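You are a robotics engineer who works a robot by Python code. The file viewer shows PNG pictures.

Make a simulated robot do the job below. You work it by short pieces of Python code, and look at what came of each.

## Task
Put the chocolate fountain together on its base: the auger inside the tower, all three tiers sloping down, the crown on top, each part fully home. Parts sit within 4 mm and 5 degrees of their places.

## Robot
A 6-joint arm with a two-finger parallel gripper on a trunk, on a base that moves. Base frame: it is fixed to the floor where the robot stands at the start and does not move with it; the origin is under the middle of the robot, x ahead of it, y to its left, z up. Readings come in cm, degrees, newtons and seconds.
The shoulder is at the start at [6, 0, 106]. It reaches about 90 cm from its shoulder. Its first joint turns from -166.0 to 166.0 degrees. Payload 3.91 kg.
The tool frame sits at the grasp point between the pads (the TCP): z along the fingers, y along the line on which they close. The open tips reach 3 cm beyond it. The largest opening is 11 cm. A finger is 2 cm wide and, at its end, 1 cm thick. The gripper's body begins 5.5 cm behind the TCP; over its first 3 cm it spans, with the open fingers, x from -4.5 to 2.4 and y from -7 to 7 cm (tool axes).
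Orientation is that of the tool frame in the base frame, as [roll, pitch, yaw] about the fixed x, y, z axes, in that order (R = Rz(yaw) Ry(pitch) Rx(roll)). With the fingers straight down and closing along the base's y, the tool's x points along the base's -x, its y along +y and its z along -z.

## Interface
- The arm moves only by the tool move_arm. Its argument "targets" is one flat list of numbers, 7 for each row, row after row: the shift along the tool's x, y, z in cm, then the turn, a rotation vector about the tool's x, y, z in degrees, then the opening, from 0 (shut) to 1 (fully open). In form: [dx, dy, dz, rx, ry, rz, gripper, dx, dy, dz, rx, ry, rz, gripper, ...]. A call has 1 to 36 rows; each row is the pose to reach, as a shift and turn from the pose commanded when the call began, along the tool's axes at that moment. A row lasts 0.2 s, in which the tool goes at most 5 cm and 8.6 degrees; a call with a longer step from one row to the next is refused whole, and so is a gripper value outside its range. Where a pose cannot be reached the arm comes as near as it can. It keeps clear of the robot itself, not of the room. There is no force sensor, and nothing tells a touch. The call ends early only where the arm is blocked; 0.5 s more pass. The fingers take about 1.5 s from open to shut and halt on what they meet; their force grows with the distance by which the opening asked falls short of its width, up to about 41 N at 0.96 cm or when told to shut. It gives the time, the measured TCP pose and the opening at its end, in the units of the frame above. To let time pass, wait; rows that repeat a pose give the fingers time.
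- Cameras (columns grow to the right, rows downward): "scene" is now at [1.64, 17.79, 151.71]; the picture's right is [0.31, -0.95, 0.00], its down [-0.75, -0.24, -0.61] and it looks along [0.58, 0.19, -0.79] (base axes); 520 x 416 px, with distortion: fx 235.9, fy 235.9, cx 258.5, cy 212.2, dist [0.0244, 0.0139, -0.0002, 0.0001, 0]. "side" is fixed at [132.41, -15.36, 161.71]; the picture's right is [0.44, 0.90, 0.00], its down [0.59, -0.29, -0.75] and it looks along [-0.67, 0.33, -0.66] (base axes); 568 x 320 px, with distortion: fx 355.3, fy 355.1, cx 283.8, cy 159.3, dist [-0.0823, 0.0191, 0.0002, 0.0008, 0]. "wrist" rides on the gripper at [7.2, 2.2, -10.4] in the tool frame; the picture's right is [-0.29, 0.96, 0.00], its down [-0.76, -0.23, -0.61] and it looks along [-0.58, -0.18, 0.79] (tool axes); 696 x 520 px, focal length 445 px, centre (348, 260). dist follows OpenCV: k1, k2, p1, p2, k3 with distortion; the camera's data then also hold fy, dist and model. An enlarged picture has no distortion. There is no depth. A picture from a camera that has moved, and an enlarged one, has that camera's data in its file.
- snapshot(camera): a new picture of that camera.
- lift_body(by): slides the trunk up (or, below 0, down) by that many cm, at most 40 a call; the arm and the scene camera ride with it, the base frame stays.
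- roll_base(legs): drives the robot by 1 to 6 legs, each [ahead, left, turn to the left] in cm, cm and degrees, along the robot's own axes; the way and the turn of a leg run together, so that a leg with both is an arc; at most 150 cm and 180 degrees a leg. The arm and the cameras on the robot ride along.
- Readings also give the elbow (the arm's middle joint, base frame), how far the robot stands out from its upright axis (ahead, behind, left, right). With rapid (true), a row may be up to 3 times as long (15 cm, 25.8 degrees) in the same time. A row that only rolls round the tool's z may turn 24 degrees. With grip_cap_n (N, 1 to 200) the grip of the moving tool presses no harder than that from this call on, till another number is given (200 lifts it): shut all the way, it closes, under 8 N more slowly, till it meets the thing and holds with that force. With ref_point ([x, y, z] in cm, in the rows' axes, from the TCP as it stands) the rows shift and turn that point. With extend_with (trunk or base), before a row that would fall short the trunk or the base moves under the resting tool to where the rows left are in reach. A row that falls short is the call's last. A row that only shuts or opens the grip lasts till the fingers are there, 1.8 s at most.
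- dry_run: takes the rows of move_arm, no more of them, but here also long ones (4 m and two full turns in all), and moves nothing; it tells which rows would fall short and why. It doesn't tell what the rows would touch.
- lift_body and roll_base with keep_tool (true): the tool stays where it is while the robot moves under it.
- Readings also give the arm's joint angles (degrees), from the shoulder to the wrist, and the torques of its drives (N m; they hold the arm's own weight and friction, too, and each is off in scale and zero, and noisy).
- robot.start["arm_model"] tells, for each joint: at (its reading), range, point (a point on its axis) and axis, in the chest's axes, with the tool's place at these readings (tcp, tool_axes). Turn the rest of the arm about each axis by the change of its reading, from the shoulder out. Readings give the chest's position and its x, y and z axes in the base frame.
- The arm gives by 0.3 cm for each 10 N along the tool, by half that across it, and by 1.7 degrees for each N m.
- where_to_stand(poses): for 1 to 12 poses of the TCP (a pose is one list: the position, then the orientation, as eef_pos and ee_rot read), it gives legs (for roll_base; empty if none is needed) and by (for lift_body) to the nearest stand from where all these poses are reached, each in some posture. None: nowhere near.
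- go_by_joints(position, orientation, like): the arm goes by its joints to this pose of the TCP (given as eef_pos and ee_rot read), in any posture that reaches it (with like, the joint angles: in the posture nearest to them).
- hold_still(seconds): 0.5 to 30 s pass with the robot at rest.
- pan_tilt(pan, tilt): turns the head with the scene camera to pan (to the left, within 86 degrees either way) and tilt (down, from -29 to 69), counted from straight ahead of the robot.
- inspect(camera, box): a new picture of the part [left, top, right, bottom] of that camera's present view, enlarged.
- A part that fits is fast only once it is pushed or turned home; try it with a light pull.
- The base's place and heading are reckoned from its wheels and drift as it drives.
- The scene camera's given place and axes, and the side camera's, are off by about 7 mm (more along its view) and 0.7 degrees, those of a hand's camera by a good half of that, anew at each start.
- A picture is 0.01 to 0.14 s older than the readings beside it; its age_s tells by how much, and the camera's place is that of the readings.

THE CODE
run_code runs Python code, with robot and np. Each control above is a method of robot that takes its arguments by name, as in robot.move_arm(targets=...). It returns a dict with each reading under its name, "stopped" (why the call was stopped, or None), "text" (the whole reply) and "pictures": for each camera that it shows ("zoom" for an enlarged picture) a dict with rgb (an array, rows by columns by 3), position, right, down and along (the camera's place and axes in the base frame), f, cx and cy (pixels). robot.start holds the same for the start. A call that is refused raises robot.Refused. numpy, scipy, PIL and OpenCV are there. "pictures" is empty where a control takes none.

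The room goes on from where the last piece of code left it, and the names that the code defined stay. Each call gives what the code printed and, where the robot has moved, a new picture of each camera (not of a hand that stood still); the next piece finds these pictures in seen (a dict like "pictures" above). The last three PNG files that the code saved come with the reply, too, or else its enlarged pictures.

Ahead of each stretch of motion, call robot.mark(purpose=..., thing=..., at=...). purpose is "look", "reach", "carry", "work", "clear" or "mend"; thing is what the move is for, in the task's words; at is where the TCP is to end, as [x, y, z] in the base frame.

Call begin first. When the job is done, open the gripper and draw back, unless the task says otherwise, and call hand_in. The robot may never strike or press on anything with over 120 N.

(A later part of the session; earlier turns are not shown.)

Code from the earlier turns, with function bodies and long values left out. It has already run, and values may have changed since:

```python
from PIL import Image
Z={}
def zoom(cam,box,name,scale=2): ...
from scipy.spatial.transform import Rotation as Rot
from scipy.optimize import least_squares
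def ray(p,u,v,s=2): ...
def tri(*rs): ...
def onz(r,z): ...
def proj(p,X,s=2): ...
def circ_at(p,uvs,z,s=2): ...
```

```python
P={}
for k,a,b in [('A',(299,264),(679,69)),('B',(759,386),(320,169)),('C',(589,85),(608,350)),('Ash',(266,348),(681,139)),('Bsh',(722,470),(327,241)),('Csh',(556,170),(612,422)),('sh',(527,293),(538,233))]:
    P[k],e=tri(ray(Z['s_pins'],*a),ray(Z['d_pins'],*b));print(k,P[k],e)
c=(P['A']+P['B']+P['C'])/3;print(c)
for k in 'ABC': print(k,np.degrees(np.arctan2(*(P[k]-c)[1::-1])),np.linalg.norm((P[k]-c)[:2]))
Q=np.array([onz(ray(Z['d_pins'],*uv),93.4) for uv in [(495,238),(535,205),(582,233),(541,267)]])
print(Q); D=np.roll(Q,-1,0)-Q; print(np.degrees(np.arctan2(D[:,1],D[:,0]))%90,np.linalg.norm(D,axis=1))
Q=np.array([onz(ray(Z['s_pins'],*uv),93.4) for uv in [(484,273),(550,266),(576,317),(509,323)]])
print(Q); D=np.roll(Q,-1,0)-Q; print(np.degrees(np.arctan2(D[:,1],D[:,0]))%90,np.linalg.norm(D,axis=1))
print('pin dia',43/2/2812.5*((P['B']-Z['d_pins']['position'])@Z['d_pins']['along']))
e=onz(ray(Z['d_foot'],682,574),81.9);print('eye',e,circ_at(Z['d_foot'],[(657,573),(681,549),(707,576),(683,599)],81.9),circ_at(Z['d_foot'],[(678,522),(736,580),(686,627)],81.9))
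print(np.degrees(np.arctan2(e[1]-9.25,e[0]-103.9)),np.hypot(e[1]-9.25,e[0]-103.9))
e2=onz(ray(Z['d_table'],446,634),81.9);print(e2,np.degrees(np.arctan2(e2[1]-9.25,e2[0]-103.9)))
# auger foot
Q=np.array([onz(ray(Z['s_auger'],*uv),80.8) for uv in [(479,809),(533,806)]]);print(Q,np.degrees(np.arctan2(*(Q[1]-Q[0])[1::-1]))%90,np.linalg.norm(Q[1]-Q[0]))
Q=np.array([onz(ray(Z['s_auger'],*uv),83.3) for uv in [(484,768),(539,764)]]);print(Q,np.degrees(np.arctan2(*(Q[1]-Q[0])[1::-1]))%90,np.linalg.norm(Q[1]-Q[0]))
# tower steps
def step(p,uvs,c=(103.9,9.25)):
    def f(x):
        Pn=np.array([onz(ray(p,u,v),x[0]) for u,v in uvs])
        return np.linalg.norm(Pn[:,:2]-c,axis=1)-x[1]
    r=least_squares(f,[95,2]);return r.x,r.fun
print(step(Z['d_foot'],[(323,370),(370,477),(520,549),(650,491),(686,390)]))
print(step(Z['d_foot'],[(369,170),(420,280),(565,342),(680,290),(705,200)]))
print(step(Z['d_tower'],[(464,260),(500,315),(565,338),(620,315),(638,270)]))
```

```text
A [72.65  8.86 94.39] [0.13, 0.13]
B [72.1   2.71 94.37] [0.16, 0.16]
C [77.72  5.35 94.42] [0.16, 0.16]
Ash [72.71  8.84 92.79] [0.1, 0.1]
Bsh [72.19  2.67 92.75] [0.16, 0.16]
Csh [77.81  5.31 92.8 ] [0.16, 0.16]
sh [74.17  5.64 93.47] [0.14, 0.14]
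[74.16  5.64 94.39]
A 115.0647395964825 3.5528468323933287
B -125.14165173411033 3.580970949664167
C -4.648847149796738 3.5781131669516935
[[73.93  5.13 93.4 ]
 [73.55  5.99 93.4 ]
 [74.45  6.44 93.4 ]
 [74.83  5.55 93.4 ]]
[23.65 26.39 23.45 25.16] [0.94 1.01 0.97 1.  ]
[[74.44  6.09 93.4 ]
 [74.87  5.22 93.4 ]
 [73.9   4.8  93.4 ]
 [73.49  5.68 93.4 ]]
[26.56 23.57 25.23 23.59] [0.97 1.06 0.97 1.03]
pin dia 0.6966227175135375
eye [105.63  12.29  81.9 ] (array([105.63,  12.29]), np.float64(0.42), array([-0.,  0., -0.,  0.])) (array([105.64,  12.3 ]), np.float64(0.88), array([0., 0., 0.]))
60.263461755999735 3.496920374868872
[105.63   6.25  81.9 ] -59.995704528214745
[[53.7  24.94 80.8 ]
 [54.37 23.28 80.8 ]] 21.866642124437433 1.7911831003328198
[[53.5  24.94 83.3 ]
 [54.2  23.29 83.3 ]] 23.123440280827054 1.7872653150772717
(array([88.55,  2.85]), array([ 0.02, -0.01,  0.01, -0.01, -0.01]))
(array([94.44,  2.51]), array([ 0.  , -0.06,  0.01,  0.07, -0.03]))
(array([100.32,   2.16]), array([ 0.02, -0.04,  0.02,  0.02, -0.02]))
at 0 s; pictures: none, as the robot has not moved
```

```python
AM=robot.start['arm_model']
q0=np.array(AM['at']); RNG=np.array(AM['range']); PT=np.array(AM['point']); AX=np.array(AM['axis'])
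T0=np.eye(4); T0[:3,:3]=Rot.from_matrix(np.array(AM['tool_axes']).T).as_matrix(); T0[:3,3]=AM['tcp']
J=[0,1,3,4,5,6]
def fk(q,chest,links=False):
    T=chest.copy(); L=[]
    for j in J:
        a=AX[j]/np.linalg.norm(AX[j])
        R=Rot.from_rotvec(a*np.radians(q[j]-q0[j])).as_matrix()
        M=np.eye(4);M[:3,:3]=R;M[:3,3]=PT[j]-R@PT[j]
        T=T@M; L.append((T@np.r_[PT[j],1])[:3])
    T=T@T0
    return (T,np.array(L)) if links else T
def ik(T,qs,chest):
    def f(x):
        q=np.zeros(7);q[J]=x;F=fk(q,chest)
        return np.r_[F[:3,3]-T[:3,3],20*Rot.from_matrix(T[:3,:3].T@F[:3,:3]).as_rotvec()]
    r=least_squares(f,np.array(qs,float)[J],method='lm');q=np.zeros(7);q[J]=r.x
    return q,np.linalg.norm(r.fun)
def pose(p,h,th,roll=0):
    h=np.radians(h);t=np.radians(th)
    z=np.array([np.cos(t)*np.cos(h),np.cos(t)*np.sin(h),-np.sin(t)]);x=np.array([np.sin(t)*np.cos(h),np.sin(t)*np.sin(h),np.cos(t)])
    T=np.eye(4);T[:3,:3]=np.c_[x,np.cross(z,x),z]@Rot.from_euler('z',roll,degrees=True).as_matrix();T[:3,3]=p;return T
def gpose(p,h,th,d=0):
    T=pose(p,h,th);T[:3,3]-=d*T[:3,2];return T
def chest_at(x,y,h=0,z=105.85):
    C=np.eye(4);C[:3,:3]=Rot.from_euler('z',h,degrees=True).as_matrix();C[:3,3]=[x,y,z];return C
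def segd(a,b,p):
    t=np.clip((p-a)@(b-a)/((b-a)@(b-a)),0,1);return np.linalg.norm(a+t*(b-a)-p)
F=np.array([74.16,5.64])
def test(cx,cy,cz=105.85,th=30):
    C=chest_at(cx,cy,0,cz);print('stand',cx,cy,cz)
    for n,p,h,d in [('tower',(103.9,9.2,97.5),0,.5),('tower up',(103.9,9.2,115),0,.5),('tower set',(*F,109.5),-65,.5),('auger',(55,24.4,108.8),10,1.5),('auger hi',(*F,147),-10,1.5),('auger set',(*F,119.5),-10,1.5),
        ('t1',(100.6,23.7,86),-5,1.8),('t1 hi',(100.6,23.7,127),-5,1.8),('F hi',(*F,127),-10,1.8),('F lo',(*F,102),-10,1.8),('t2',(88.9,40.7,86),25,1.8),('t3',(75.3,34.8,86),25,1.8),('crown',(64.6,30.3,84.2),25,1.8)]:
        T=gpose(p,h,th,d);q,e=ik(T,[-20,20,0,90,60,40,100],C);_,L=fk(q,C,True)
        cl=min(segd(L[2],L[4],np.r_[F,z]) for z in range(92,122))
        print(f'{n:10s}',q.round(0),round(e,2),'elbow',L[2].round(0),'wrist',L[4].round(0),'fore-axis',round(cl,1))
test(24,-16)
for uv in [(807,415),(1040,730),(775,463)]: print(onz(ray(Z['s_table'],*uv),15),onz(ray(Z['s_table'],*uv),0))
w=robot.start['pictures']['wrist']
for uv in [(76,228),(270,353),(93,195),(80,165)]: print(onz(ray(w,*uv,1),15),onz(ray(w,*uv,1),0))
```

```text
stand 24 -16 105.85
tower      [-24.  65.   0.  49. 112. -23.  79.] 0.0 elbow [ 59.  -3. 124.] wrist [ 86.   9. 108.] fore-axis 1.6
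tower up   [-24.  54.   0.  38. 143. -36.  44.] 0.0 elbow [ 55.  -5. 130.] wrist [ 86.   9. 126.] fore-axis 6.1
tower set  [-46.  43.   0.  68. 126. -97. 119.] 0.0 elbow [ 45.   0. 135.] wrist [ 66.  22. 120.] fore-axis 17.1
auger      [-80.  22.   0. 101. 108. -59. 113.] 0.0 elbow [ 32.  -5. 141.] wrist [ 36.  21. 120.] fore-axis 40.2
auger hi   [-44.  14.   0.  42. -45.  82. 223.] 0.0 elbow [ 34. -12. 142.] wrist [ 55.   9. 158.] fore-axis 40.9
auger set  [-45.  11.   0.  94. 116. -52.  86.] 0.0 elbow [ 33. -13. 142.] wrist [ 55.   9. 131.] fore-axis 21.3
t1         [-39.  84.   0.  28. 111. -40.  89.] 0.0 elbow [ 58.   7. 112.] wrist [81. 25. 97.] fore-axis 10.9
t1 hi      [-39.  69.   0. -10. 142. -69.  38.] 2.33 elbow [ 56.   4. 122.] wrist [ 80.  23. 136.] fore-axis 12.8
F hi       [-45.   8.   0.  84. 124. -59.  73.] 0.0 elbow [ 31. -15. 142.] wrist [ 55.   9. 138.] fore-axis 25.8
F lo       [-45.  28.   0. 108.  89. -45. 127.] 0.0 elbow [ 40.  -6. 139.] wrist [ 55.   9. 113.] fore-axis 19.3
t2         [-50.  80.   0.  37. 103. -22.  89.] 0.0 elbow [ 53.  11. 115.] wrist [71. 33. 97.] fore-axis 19.6
t3         [-57.  64.   0.  76.  63. -31. 138.] 0.0 elbow [ 47.  10. 125.] wrist [58. 27. 97.] fore-axis 25.2
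crown      [-66.  60.   0.  95.  57. -43. 155.] 0.0 elbow [ 42.  11. 127.] wrist [47. 22. 95.] fore-axis 31.4
[181.44 -65.19  15.  ] [201.17 -74.3    0.  ]
[ 100.28 -100.19   15.  ] [ 111.11 -113.13    0.  ]
[160.08 -55.94  15.  ] [177.46 -64.03   0.  ]
[  77.07 -112.67   15.  ] [  83.34 -126.02    0.  ]
[148.01 -78.19  15.  ] [163.53 -87.03   0.  ]
[  68.74 -100.46   15.  ] [  73.92 -112.21    0.  ]
[ 59.55 -98.    15.  ] [  63.53 -109.43    0.  ]
at 0 s; pictures: none, as the robot has not moved
```

```python
U=np.array([np.cos(np.radians(25)),np.sin(np.radians(25))]);V=np.array([-U[1],U[0]])
def losclear(C,q,tgt):
    cam=(C@np.r_[1.6,17.8,45.85,1])[:3]
    T,L=fk(q,C,True)
    pts=[cam+(tgt-cam)*t for t in np.linspace(0,1,60)]
    return [round(min(segd(a,b,p) for p in pts),1) for a,b in [(L[1],L[2]),(L[2],L[4]),(L[4],T[:3,3]-6*T[:3,2])]]
for v in (-12,-18,-25,-32):
  for hd in (0,25):
    for cz in (105.85,114):
        c=18.5*U+v*V; C=chest_at(*c,hd,cz)
        T=gpose((*F,112),-68,30,.5);q,e=ik(T,[-46+hd,43,0,68,126,-97,119],C)
        T1=gpose((103.9,9.2,97.5),-3,30,.5);q1,e1=ik(T1,[-24+hd,65,0,49,112,-23,79],C)
        print(v,hd,cz,q.round(0),losclear(C,q,np.r_[F,94.5]),q1.round(0))
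```

```text
-12 0 105.85 [-33.  33.   0.  80. 122. -88. 115.] [np.float64(6.8), np.float64(6.9), np.float64(12.6)] [-13.  62.   0.  55. 108. -14.  80.]
-12 0 114 [-33.  40.   0.  84. 121. -82. 125.] [np.float64(5.6), np.float64(8.2), np.float64(11.5)] [-13.  70.   0.  54.  78. -14. 110.]
-12 25 105.85 [ -5.  32.   0.  82. 121. -85. 114.] [np.float64(5.0), np.float64(9.2), np.float64(13.8)] [ 15.  62.   0.  55. 110. -12.  77.]
-12 25 114 [ -5.  39.   0.  86. 119. -79. 124.] [np.float64(4.2), np.float64(11.5), np.float64(12.8)] [ 15.  70.   0.  54.  75. -12. 112.]
-18 0 105.85 [-40.  34.   0.  77. 124. -94. 117.] [np.float64(6.4), np.float64(6.4), np.float64(12.5)] [-19.  60.   0.  58. 101. -19.  89.]
-18 0 114 [-40.  41.   0.  82. 124. -87. 127.] [np.float64(5.3), np.float64(7.6), np.float64(11.5)] [-19.  69.   0.  57.  79. -19. 113.]
-18 25 105.85 [-12.  33.   0.  80. 123. -91. 117.] [np.float64(5.4), np.float64(9.0), np.float64(13.8)] [  9.  60.   0.  58. 100. -17.  89.]
-18 25 114 [-12.  40.   0.  84. 123. -85. 127.] [np.float64(4.6), np.float64(11.1), np.float64(12.8)] [  9.  69.   0.  57.  75. -17. 115.]
-25 0 105.85 [ -48.   38.    0.   72.  127. -101.  120.] [np.float64(5.6), np.float64(5.6), np.float64(12.7)] [-26.  60.   0.  59. 100. -25.  94.]
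-25 0 114 [-48.  44.   0.  77. 129. -94. 129.] [np.float64(4.7), np.float64(6.6), np.float64(11.7)] [-26.  68.   0.  58.  84. -25. 112.]
-25 25 105.85 [-20.  36.   0.  75. 126. -98. 120.] [np.float64(5.5), np.float64(8.6), np.float64(13.9)] [  2.  59.   0.  60.  98. -23.  95.]
-25 25 114 [-20.  42.   0.  80. 127. -91. 129.] [np.float64(4.9), np.float64(10.5), np.float64(12.9)] [  2.  68.   0.  59.  80. -23. 115.]
-32 0 105.85 [ -55.   42.    0.   64.  130. -108.  122.] [np.float64(4.4), np.float64(4.5), np.float64(13.0)] [-32.  61.   0.  57. 103. -31.  95.]
-32 0 114 [ -55.   48.    0.   69.  132. -101.  130.] [np.float64(3.8), np.float64(5.4), np.float64(12.0)] [-32.  69.   0.  56.  90. -30. 110.]
-32 25 105.85 [ -27.   40.    0.   68.  129. -105.  122.] [np.float64(5.3), np.float64(7.9), np.float64(14.2)] [ -5.  59.   0.  60. 100. -29.  96.]
-32 25 114 [-27.  46.   0.  73. 131. -98. 131.] [np.float64(4.8), np.float64(9.7), np.float64(13.2)] [ -5.  68.   0.  59.  86. -28. 113.]
at 0 s; pictures: none, as the robot has not moved
```

```python
def test(cx,cy,hd,cz=105.85,th=30):
    C=chest_at(cx,cy,hd,cz);print('stand',cx,cy,cz)
    for n,p,h,d,s in [('tower',(103.9,9.2,97.5),38,.5,1),('tower up',(98,8,114),45,.5,1),('tower set',(*F,109.5),93,.5,1),('auger',(55,24.4,108.8),85,1.5,1),('auger hi',(*F,148),87,1.5,1),('auger set',(*F,119.5),87,1.5,1),
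        ('t1',(100.6,23.7,86),-3,1.8,-1),('t1 hi',(94,20,120),-3,1.8,-1),('F hi',(*F,127),-5,1.8,-1),('F lo',(*F,102),-5,1.8,-1),('t2',(88.9,40.7,86),25,1.8,-1),('t2 hi',(86,32,115),15,1.8,-1),('t3',(75.3,34.8,86),27,1.8,-1),('crown',(64.6,30.3,84.2),27,1.8,-1)]:
        T=gpose(p,h,th,d);q,e=ik(T,[-10,30,0,70,100,50*s,90],C);_,L=fk(q,C,True)
        cl=min(segd(L[2],L[4],np.r_[F,z]) for z in range(92,122))
        print(f'{n:10s}',q.round(0),round(e,2),'elbow',L[2].round(0),'wrist',L[4].round(0),'fore-axis',round(cl,1))
test(26.1,-12.1,25)
```

```text
stand 26.1 -12.1 105.85
tower      [18. 61.  0. 57. 78. 27. 87.] 0.0 elbow [ 62.  -6. 126.] wrist [ 90.  -2. 108.] fore-axis 9.6
tower up   [ 20.  41.   0.  62.  59.  40. 106.] 0.0 elbow [ 53.  -8. 135.] wrist [ 85.  -5. 125.] fore-axis 13.1
tower set  [29. 30.  0. 89. 60. 81. 62.] 0.0 elbow [ 47. -11. 139.] wrist [ 75. -13. 120.] fore-axis 18.1
auger      [-10.   7.   0. 120.  84.  42.  67.] 0.0 elbow [ 33.  -9. 142.] wrist [ 53.   5. 120.] fore-axis 20.8
auger hi   [ 30.  28.   0.  22.  67. 110. 126.] 0.0 elbow [ 46. -11. 139.] wrist [ 73. -13. 159.] fore-axis 36.0
auger set  [30. 20.  0. 83. 60. 85. 78.] 0.0 elbow [ 41. -10. 141.] wrist [ 73. -13. 131.] fore-axis 21.3
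t1         [-10.  75.   0.  49.  93. -32. 107.] 0.0 elbow [ 60.  10. 118.] wrist [81. 25. 97.] fore-axis 11.6
t1 hi      [-10.  37.   0.  57. 130. -44.  62.] 0.0 elbow [ 48.   2. 137.] wrist [ 75.  21. 131.] fore-axis 16.8
F hi       [-11.  -3.   0.  94. 130. -48.  62.] 0.0 elbow [ 28. -12. 142.] wrist [ 55.   7. 138.] fore-axis 25.8
F lo       [-11.  20.   0. 120.  72. -37. 136.] 0.0 elbow [ 40.  -4. 141.] wrist [ 55.   7. 113.] fore-axis 19.3
t2         [-22.  71.   0.  57.  71. -20. 121.] 0.0 elbow [ 55.  15. 120.] wrist [71. 33. 97.] fore-axis 20.5
t2 hi      [-21.  37.   0.  67. 125. -33.  66.] 0.0 elbow [ 45.   4. 137.] wrist [ 67.  27. 126.] fore-axis 21.5
t3         [-28.  59.   0.  90.  44. -34. 155.] 0.0 elbow [ 49.  14. 127.] wrist [58. 26. 97.] fore-axis 25.1
crown      [-38.  56.   0. 108.  43. -48. 168.] 0.0 elbow [ 45.  16. 128.] wrist [47. 22. 95.] fore-axis 31.1
at 0 s; pictures: none, as the robot has not moved
```

```python
def show(r):
    print({k:r[k] for k in ('stopped','time_s','eef_pos','ee_rot','finger_gap','joint angles','joint torques','robot x, y, heading','chest position') if k in r})
robot.mark(purpose='reach',thing='tower',at=[64.5,-8.3,119.5])
R=robot.roll_base(legs=[[23.0,-17.6,25]]);show(R)
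R=robot.pan_tilt(pan=-10,tilt=40);show(R)
print(R['text'])
```

```text
{'stopped': None, 'time_s': 2.1, 'eef_pos': [64.11, -8.57, 119.62], 'ee_rot': [180.0, 0.0, -155.4], 'finger_gap': 10.99, 'joint angles': [22.7, 3.5, 0.0, 85.5, 0.0, 91.0, -22.7], 'joint torques': [-0.26, -9.98, -0.24, -9.96, -0.07, -0.11, -0.01], 'robot x, y, heading': [25.88, -12.51, 24.6], 'chest position': [25.81, -12.27, 105.87]}
{'stopped': None, 'time_s': 3.4, 'eef_pos': [64.16, -8.6, 119.6], 'ee_rot': [180.0, 0.0, -155.4], 'finger_gap': 10.99, 'joint angles': [22.7, 3.6, 0.0, 85.5, 0.0, 91.0, -22.7], 'joint torques': [-0.1, -10.89, -0.25, -10.06, -0.05, 0.0, -0.04], 'robot x, y, heading': [25.88, -12.51, 24.6], 'chest position': [25.84, -12.28, 105.87]}
time_s: 3.4
eef_pos: [64.16, -8.6, 119.6]
ee_rot: [180.0, 0.0, -155.4]
finger_gap: 10.99
joint angles: [22.7, 3.6, 0.0, 85.5, 0.0, 91.0, -22.7]
joint torques: [-0.1, -10.89, -0.25, -10.06, -0.05, 0.0, -0.04]
elbow: [30.84, -9.81, 142.48]
trunk travel left (down, up): [-50.0, 9.0]
robot x, y, heading: [25.88, -12.51, 24.6]
stands out: [41.4, 29.6, 29.6, 29.6]
chest position: [25.84, -12.28, 105.87]
chest axes: [[0.9084, 0.4182, -0.0002], [-0.4182, 0.9084, -0.0003], [0.0001, 0.0003, 1.0]]
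head pan, tilt: [-9.9, 40.0]
at 3 s; pictures: scene, wrist, side
```

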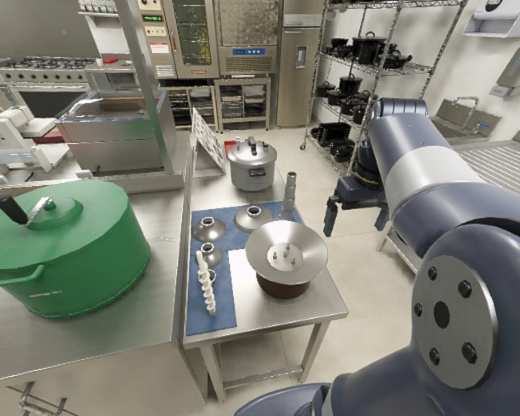

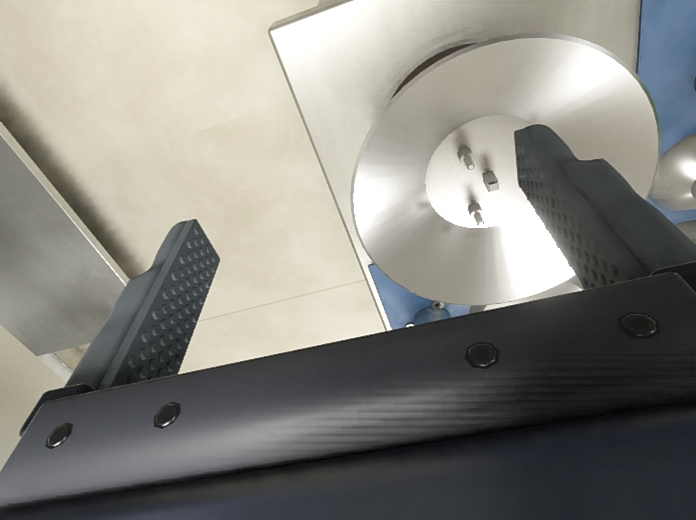

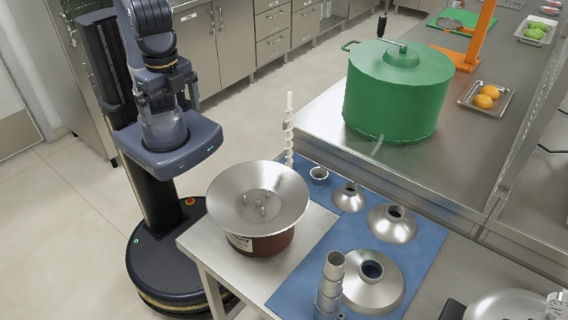

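```python
def Tof(r):
    T=np.eye(4);T[:3,:3]=Rot.from_euler('xyz',r['ee_rot'],degrees=True).as_matrix();T[:3,3]=r['eef_pos'];return T
def zoom(cam,box,name,scale=2):
    r=robot.inspect(camera=cam,box=[int(round(b)) for b in box])
    p=dict(r['pictures']['zoom']); p['cam']=cam; p['T']=Tof(r) if 'eef_pos' in r else Tof(R); p['gap']=r.get('finger_gap',R['finger_gap']); Z[name]=p
    im=Image.fromarray(p['rgb'])
    if scale!=1: im=im.resize((im.width*scale,im.height*scale),Image.BICUBIC)
    im.save(name+'.png')
    print(name,p['rgb'].shape,p['f'],p['position'],list(r.keys()) if name=='w1_pins' else '')
    return p
zoom('wrist',[420,125,560,235],'w1_pins')
zoom('scene',[265,238,309,272],'s1_pins')
zoom('side',[115,45,215,145],'d1_hand')
print(seen['wrist']['position'],seen['scene']['position'])
```

```text
w1_pins (520, 696, 3) 2105.7 [ 56.52  -9.57 129.92] ['stopped', 'text', '4.73 times; it has an f, cx and cy of its own', 'pictures']
s1_pins (417, 520, 3) 2791.8 [ 22.75   1.48 153.51] 
d1_hand (319, 568, 3) 1098.6 [132.41 -15.36 161.71] 
[ 56.52  -9.57 129.92] [ 22.75   1.48 153.51]
at 3 s; pictures: w1_pins.png, s1_pins.png, d1_hand.png
```

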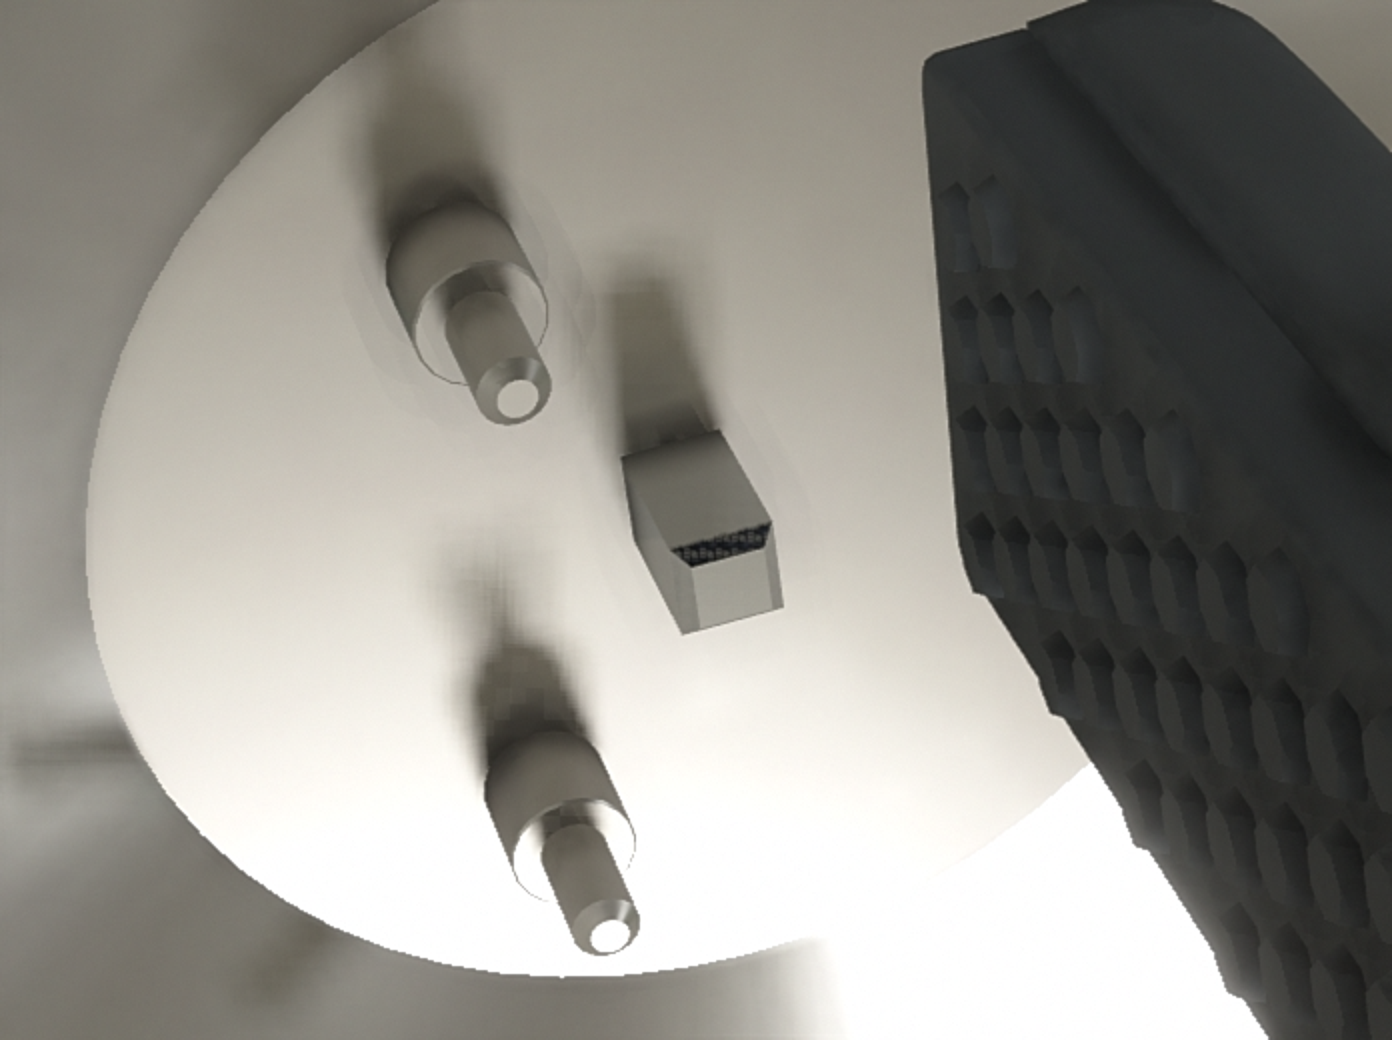

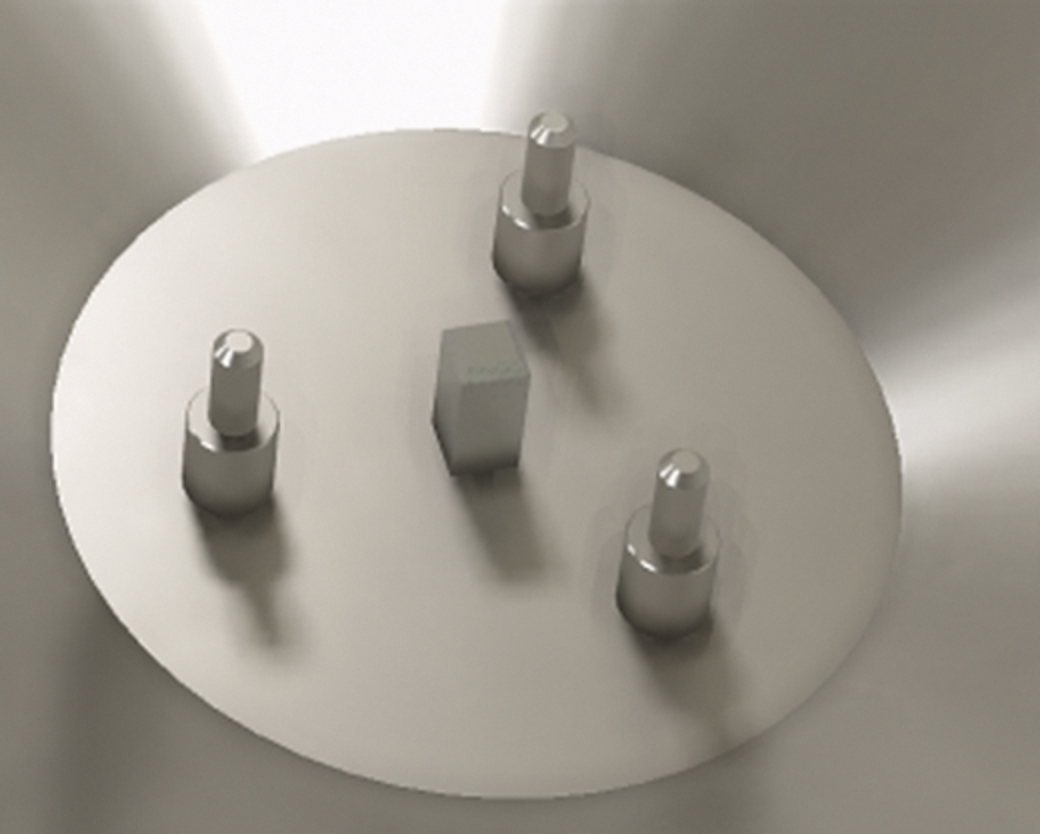

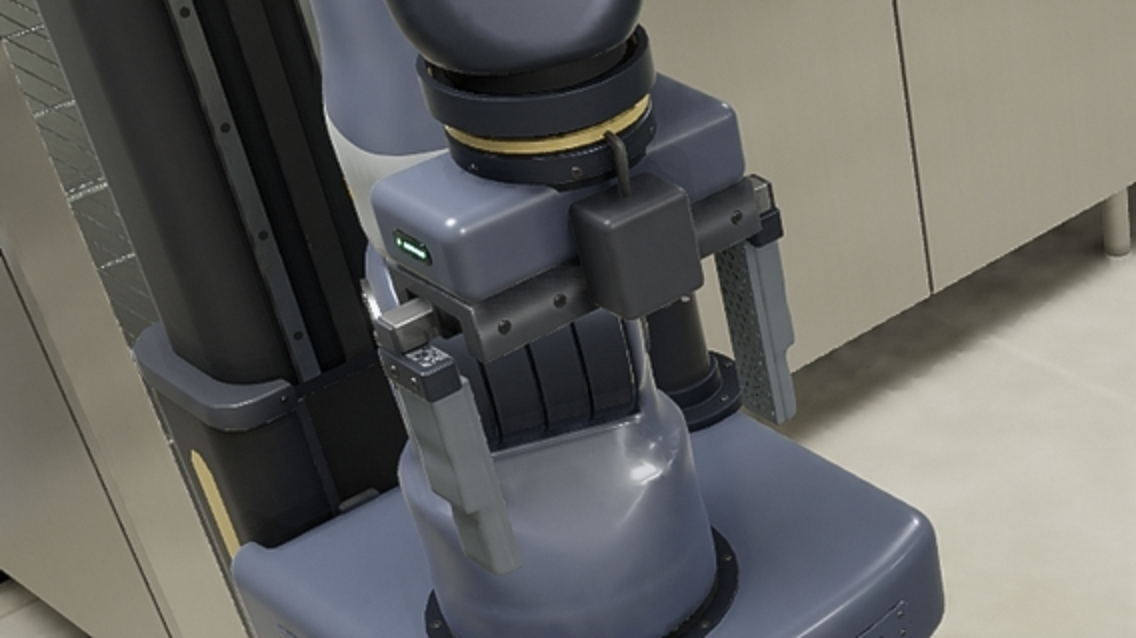

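```python
zoom('scene',[255,165,325,225],'s1_tower')
zoom('scene',[315,165,400,240],'s1_hand')
zoom('scene',[185,200,275,290],'s1_tiers')
```

```text
s1_tower (417, 520, 3) 1642.3 [ 22.75   1.48 153.51] 
s1_hand (417, 520, 3) 1315.6 [ 22.75   1.48 153.51] 
s1_tiers (417, 520, 3) 1096.3 [ 22.75   1.48 153.51]
at 3 s; pictures: s1_tower.png, s1_hand.png, s1_tiers.png
```

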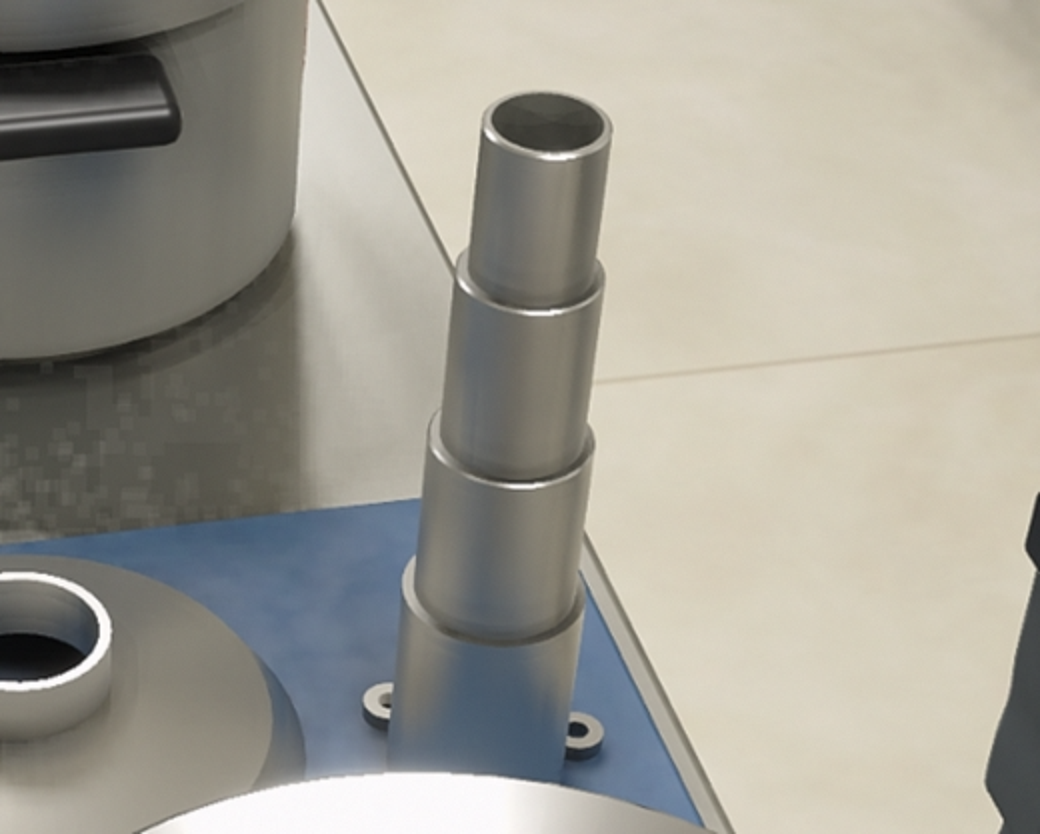

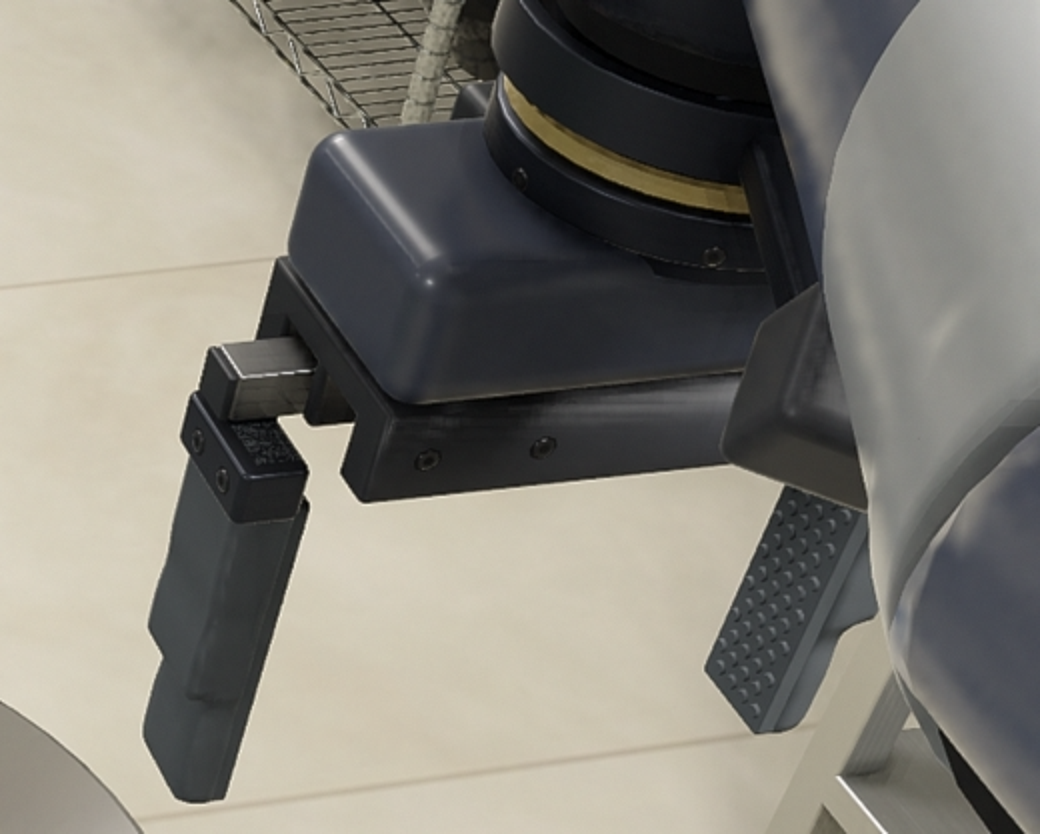

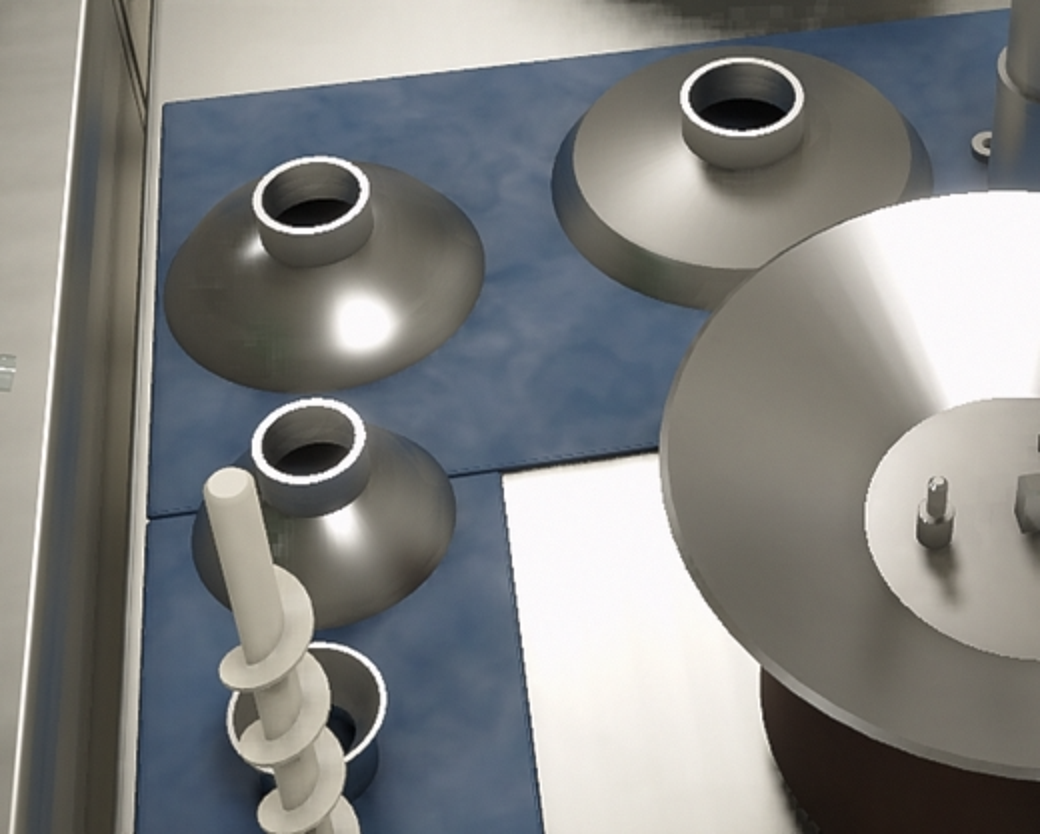

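```python
zoom('wrist',[30,370,200,470],'w1_sL')
zoom('wrist',[455,290,665,390],'w1_sR')
zoom('wrist',[380,270,480,345],'w1_foot')
```

```text
w1_sL (520, 696, 3) 1823.7 [ 56.52  -9.57 129.92] 
w1_sR (520, 696, 3) 1476.3 [ 56.52  -9.57 129.92] 
w1_foot (520, 696, 3) 3088.4 [ 56.52  -9.57 129.92]
at 3 s; pictures: w1_sL.png, w1_sR.png, w1_foot.png
```

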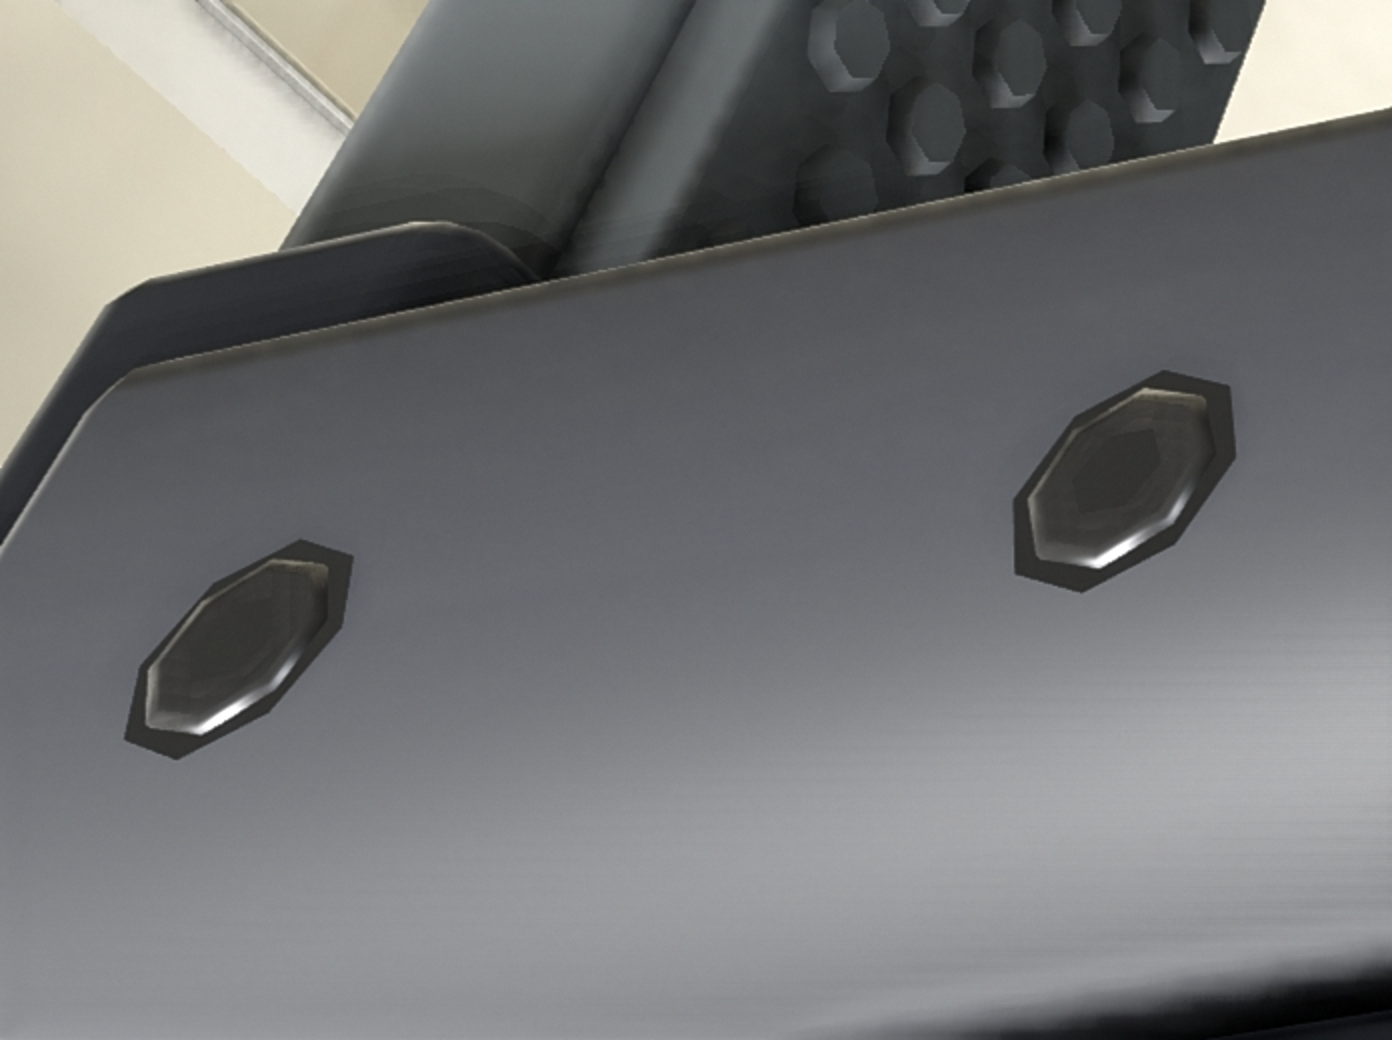

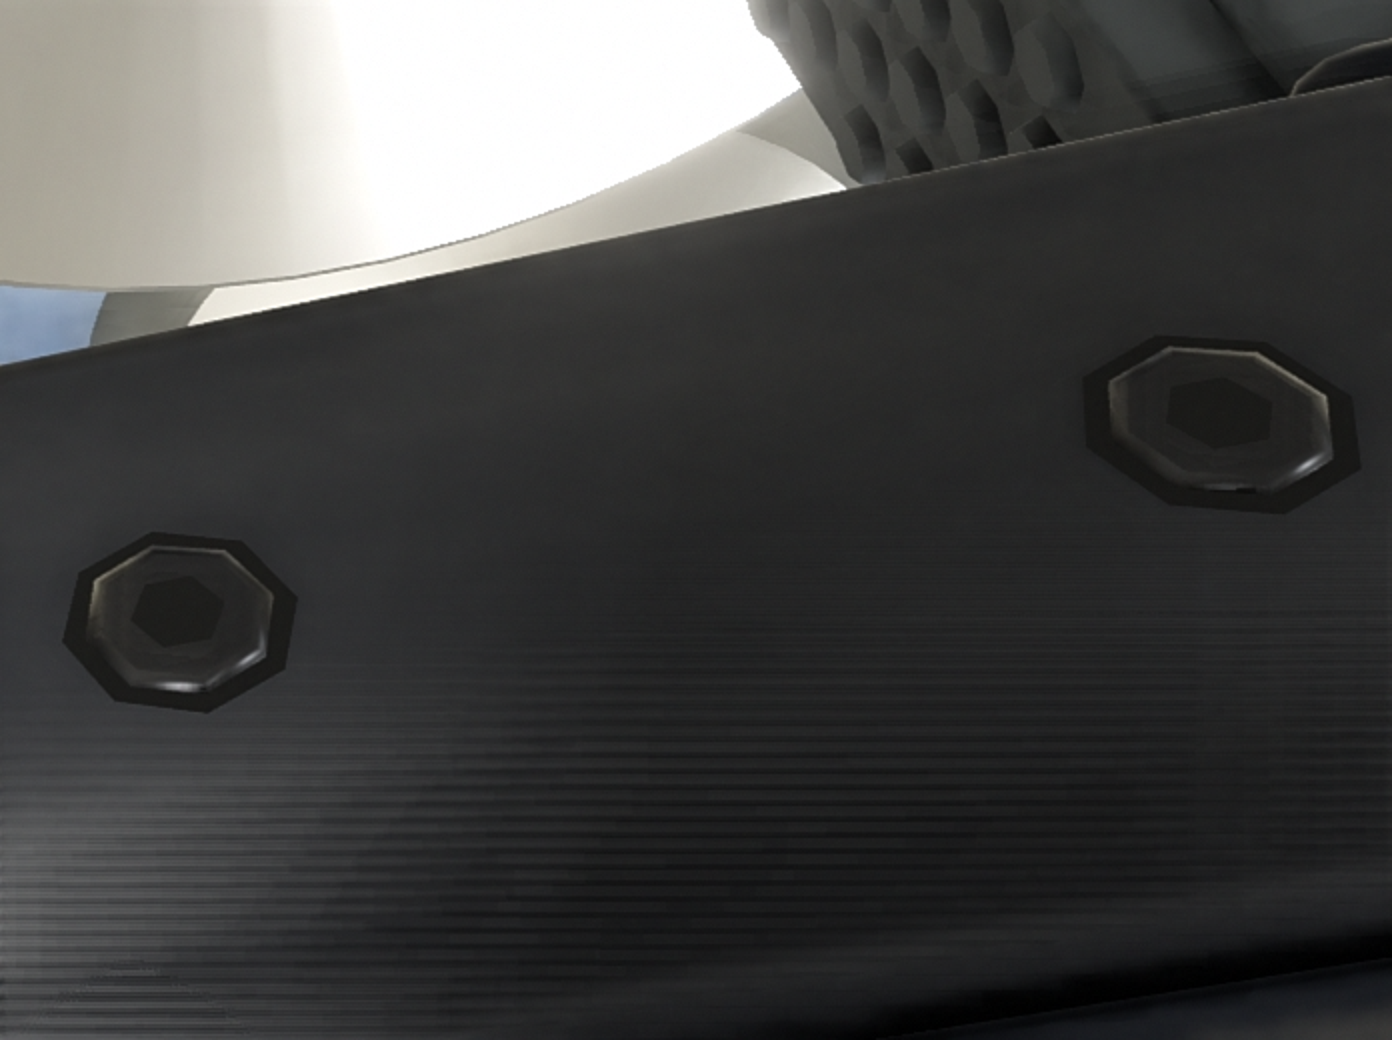

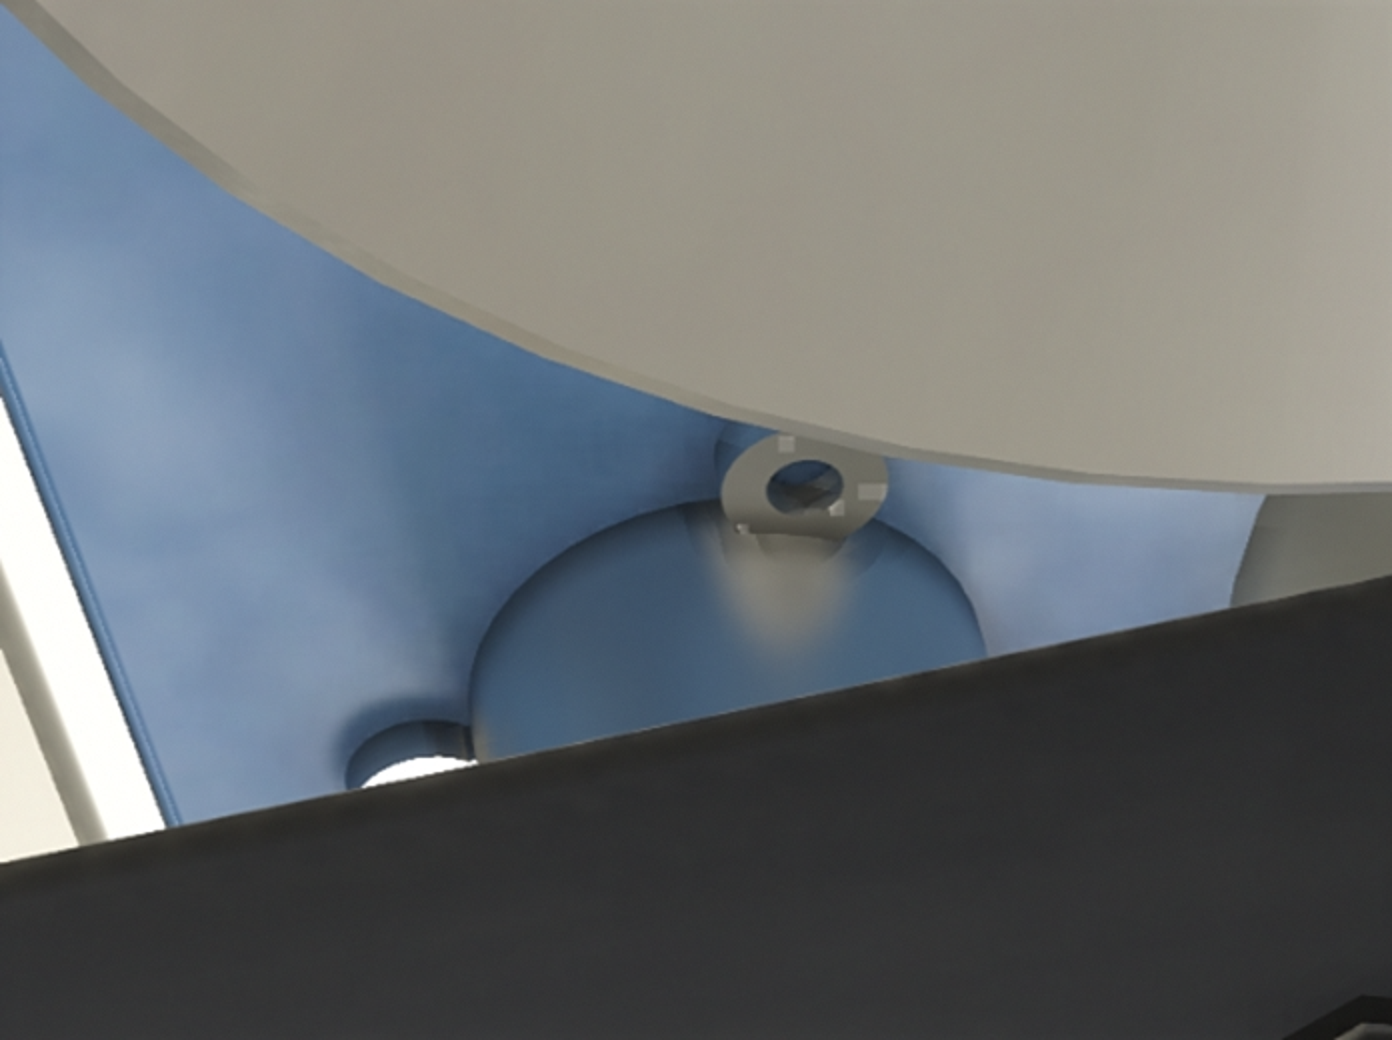

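```python
for n,p in Z.items():
    if 'cam' not in p: p['cam']='scene0' if n.startswith('s_') else 'side'
PAR={}  # name:[value,prior mean,sigma]
def par(n,v,s=50): PAR[n]=[v,v,s]
for c,st,sr in [('wrist',.4,.4),('scene',.7,.7),('scene0',.9,.8),('side',.9,.8)]:
    for i in range(3): par(f'{c}t{i}',0,st); par(f'{c}r{i}',0,sr)
for n,v in dict(Fx=74.2,Fy=5.6,Fa=-4.8,pinR=3.57,pinZ=94.4,shZ=92.8,sqZ=93.4,Tx=103.9,Ty=9.2,Ta=60,matZ=80.8,eyeH=1.0,TH=24.5,colH=5.4,t1x=100.6,t1y=23.7,t2x=88.9,t2y=40.7,t3x=75.3,t3y=34.8,crx=64.6,cry=30.3,crH=3.6,Ax=55,Ay=24.4,AH=29.2,
   m1x=73.7,m1y=42,m2x=98.4,m2y=53.6,sy1=4.7,sy2=2.7,sz=-6.3).items(): par(n,v)
par('sx',2.35,.1); par('sxn',-2.35,.3)
def cs(a): return np.array([np.cos(np.radians(a)),np.sin(np.radians(a))])
PTS={}
for k,a in zip('CAB',(0,120,240)):
    PTS['pin'+k]=lambda v,p,a=a:np.r_[np.array([v['Fx'],v['Fy']])+v['pinR']*cs(v['Fa']+a),v['pinZ']]
    PTS['sh'+k]=lambda v,p,a=a:np.r_[np.array([v['Fx'],v['Fy']])+v['pinR']*cs(v['Fa']+a),v['shZ']]
for k,a in zip('123',(0,120,240)):
    PTS['eye'+k]=lambda v,p,a=a:np.r_[np.array([v['Tx'],v['Ty']])+v['pinR']*cs(v['Ta']+a),v['matZ']+v['eyeH']]
PTS['sq']=lambda v,p:np.r_[v['Fx'],v['Fy'],v['sqZ']]
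PTS['Ttop']=lambda v,p:np.r_[v['Tx'],v['Ty'],v['matZ']+v['TH']]
for t in('t1','t2','t3'): PTS[t]=lambda v,p,t=t:np.r_[v[t+'x'],v[t+'y'],v['matZ']+v['colH']]
PTS['cr']=lambda v,p:np.r_[v['crx'],v['cry'],v['matZ']+v['crH']]
PTS['Atop']=lambda v,p:np.r_[v['Ax'],v['Ay'],v['matZ']+v['AH']]
for t in('m1','m2'): PTS[t]=lambda v,p,t=t:np.r_[v[t+'x'],v[t+'y'],v['matZ']]
def hp(p,x): return p['T'][:3,:3]@np.array(x)+p['T'][:3,3]
for nx,kx in(('p','sx'),('n','sxn')):
    for ny,sg in(('p',1),('n',-1)):
        for no,ky in(('o','sy1'),('i','sy2')):
            PTS['s'+nx+ny+no]=lambda v,p,kx=kx,sg=sg,ky=ky:hp(p,[v[kx],sg*v[ky],v['sz']])
def corr(p,v=None):
    v=v or VAL; c=p['cam']
    M=np.c_[p['right'],p['down'],p['along']]
    u_,_,vt=np.linalg.svd(M);M=u_@vt
    pos=p['position']+M@np.array([v[f'{c}t{i}'] for i in range(3)])
    M=M@Rot.from_rotvec(np.radians([v[f'{c}r{i}'] for i in range(3)])).as_matrix()
    q=dict(p);q.update(position=pos,right=M[:,0],down=M[:,1],along=M[:,2]);return q
OBS=[]
def obs(pic,*l,s=0.03):
    for n,u,w in l: OBS.append((pic,n,u,w,s))
obs('s_pins',('pinA',299,264),('pinB',759,386),('pinC',589,85),('shA',266,348),('shB',722,470),('shC',556,170))
obs('d_pins',('pinA',679,69),('pinB',320,169),('pinC',608,350),('shA',681,139),('shB',327,241),('shC',612,422))
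obs('s1_pins',('pinA',238,342),('pinB',685,462),('pinC',552,122),('shA',233,416),('shB',672,538),('shC',544,198))
obs('w1_pins',('pinB',517,398),('pinC',610,936),('shB',481,322),('shC',574,850))
obs('s_auger',('Atop',613,74),('cr',413,466));obs('d_auger',('Atop',536,45));obs('d_crown',('cr',744,458))
obs('s_tiers',('t3',365,428),('t2',318,197),('t1',758,117),('m1',179,512),('m2',109,121),s=.05)
obs('d_tiers',('t3',461,187),('t2',779,362),('m1',558,197),s=.05);obs('d_tower',('t1',851,232),('Ttop',571,146));obs('d_table',('m2',790,379),s=.15)
obs('s_tower',('Ttop',671,112));obs('s1_tower',('Ttop',547,124),('eye3',578,729),s=.05)
obs('s1_tiers',('t1',742,96),('t2',311,195),('t3',308,441),('Atop',230,484),('m1',147,519),('m2',163,104),s=.05)
obs('d_foot',('eye1',682,574));obs('w1_foot',('eye2',805,486));obs('d_table',('eye3',446,634),s=.2)
obs('w1_sL',('spno',239,648),('spni',1125,480),s=.01);obs('w1_sR',('sppi',180,621),('sppo',1221,423),s=.01)
obs('s1_hand',('sppo',427,460),('sppi',543,447));obs('d1_hand',('snno',504,327),('snni',560,301),('snpo',737,217),s=.06)
EXTRA=[]
def solve(verbose=True,thr=2.0):
    global VAL,COV
    names=list(PAR);x0=np.array([PAR[n][0] for n in names],float);mu=np.array([PAR[n][1] for n in names],float);sg=np.array([PAR[n][2] for n in names],float)
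    def f(x):
        v=dict(zip(names,x));r=[];cc={}
        for pic,n,u,w,s in OBS:
            if pic not in cc: cc[pic]=corr(Z[pic],v)
            p=cc[pic];X=PTS[n](v,p);d=(X-p['position'])@p['along']
            r.append((proj(p,X)[0]-[u,w])/2/p['f']*d/s)
        for e in EXTRA: r.append(np.atleast_1d(e(v)))
        return np.r_[np.concatenate(r),(x-mu)/sg]
    r=least_squares(f,x0,method='lm')
    VAL=dict(zip(names,r.x));COV=np.linalg.inv(r.jac.T@r.jac);sd=np.sqrt(np.diag(COV))
    for n,x in VAL.items(): PAR[n][0]=x
    print('chi2',2*r.cost,'n',len(r.fun)-len(names))
    if verbose: print(', '.join(f'{n}={x:.2f}({s:.2f})' for n,x,s in zip(names,r.x,sd)))
    for i,o in enumerate(OBS):
        e=r.fun[2*i:2*i+2]
        if np.abs(e).max()>thr: print('  big',o[:2],e*o[4])
solve()
```

```text
chi2 37.24795468206004 n 116
wristt0=-0.22(0.04), wristr0=-0.28(0.13), wristt1=-0.05(0.22), wristr1=-0.12(0.13), wristt2=-0.23(0.26), wristr2=0.14(0.09), scenet0=-0.52(0.22), scener0=-0.23(0.12), scenet1=0.02(0.27), scener1=0.18(0.17), scenet2=0.57(0.35), scener2=-0.39(0.14), scene0t0=-0.11(0.40), scene0r0=-0.25(0.12), scene0t1=-0.18(0.35), scene0r1=-0.10(0.15), scene0t2=0.45(0.41), scene0r2=-0.59(0.16), sidet0=0.20(0.34), sider0=0.11(0.09), sidet1=0.01(0.33), sider1=0.01(0.17), sidet2=-0.15(0.54), sider2=-0.30(0.15), Fx=74.12(0.15), Fy=6.09(0.14), Fa=-4.26(0.22), pinR=3.58(0.03), pinZ=94.31(0.48), shZ=92.71(0.49), sqZ=93.40(50.00), Tx=103.79(0.34), Ty=9.75(0.22), Ta=61.68(0.82), matZ=80.66(0.58), eyeH=0.76(0.08), TH=24.34(0.21), colH=5.26(0.07), t1x=100.51(0.34), t1y=24.34(0.30), t2x=88.55(0.29), t2y=41.26(0.41), t3x=74.97(0.21), t3y=35.26(0.36), crx=64.31(0.18), cry=30.70(0.32), crH=3.68(0.07), Ax=54.59(0.16), Ay=24.75(0.27), AH=29.30(0.25), m1x=73.34(0.23), m1y=42.49(0.41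), m2x=98.01(0.38), m2y=54.43(0.52), sy1=4.59(0.05), sy2=2.52(0.03), sz=-6.31(0.33), sx=2.33(0.09), sxn=-2.18(0.13)
at 3 s; pictures: none, as the robot has not moved
```

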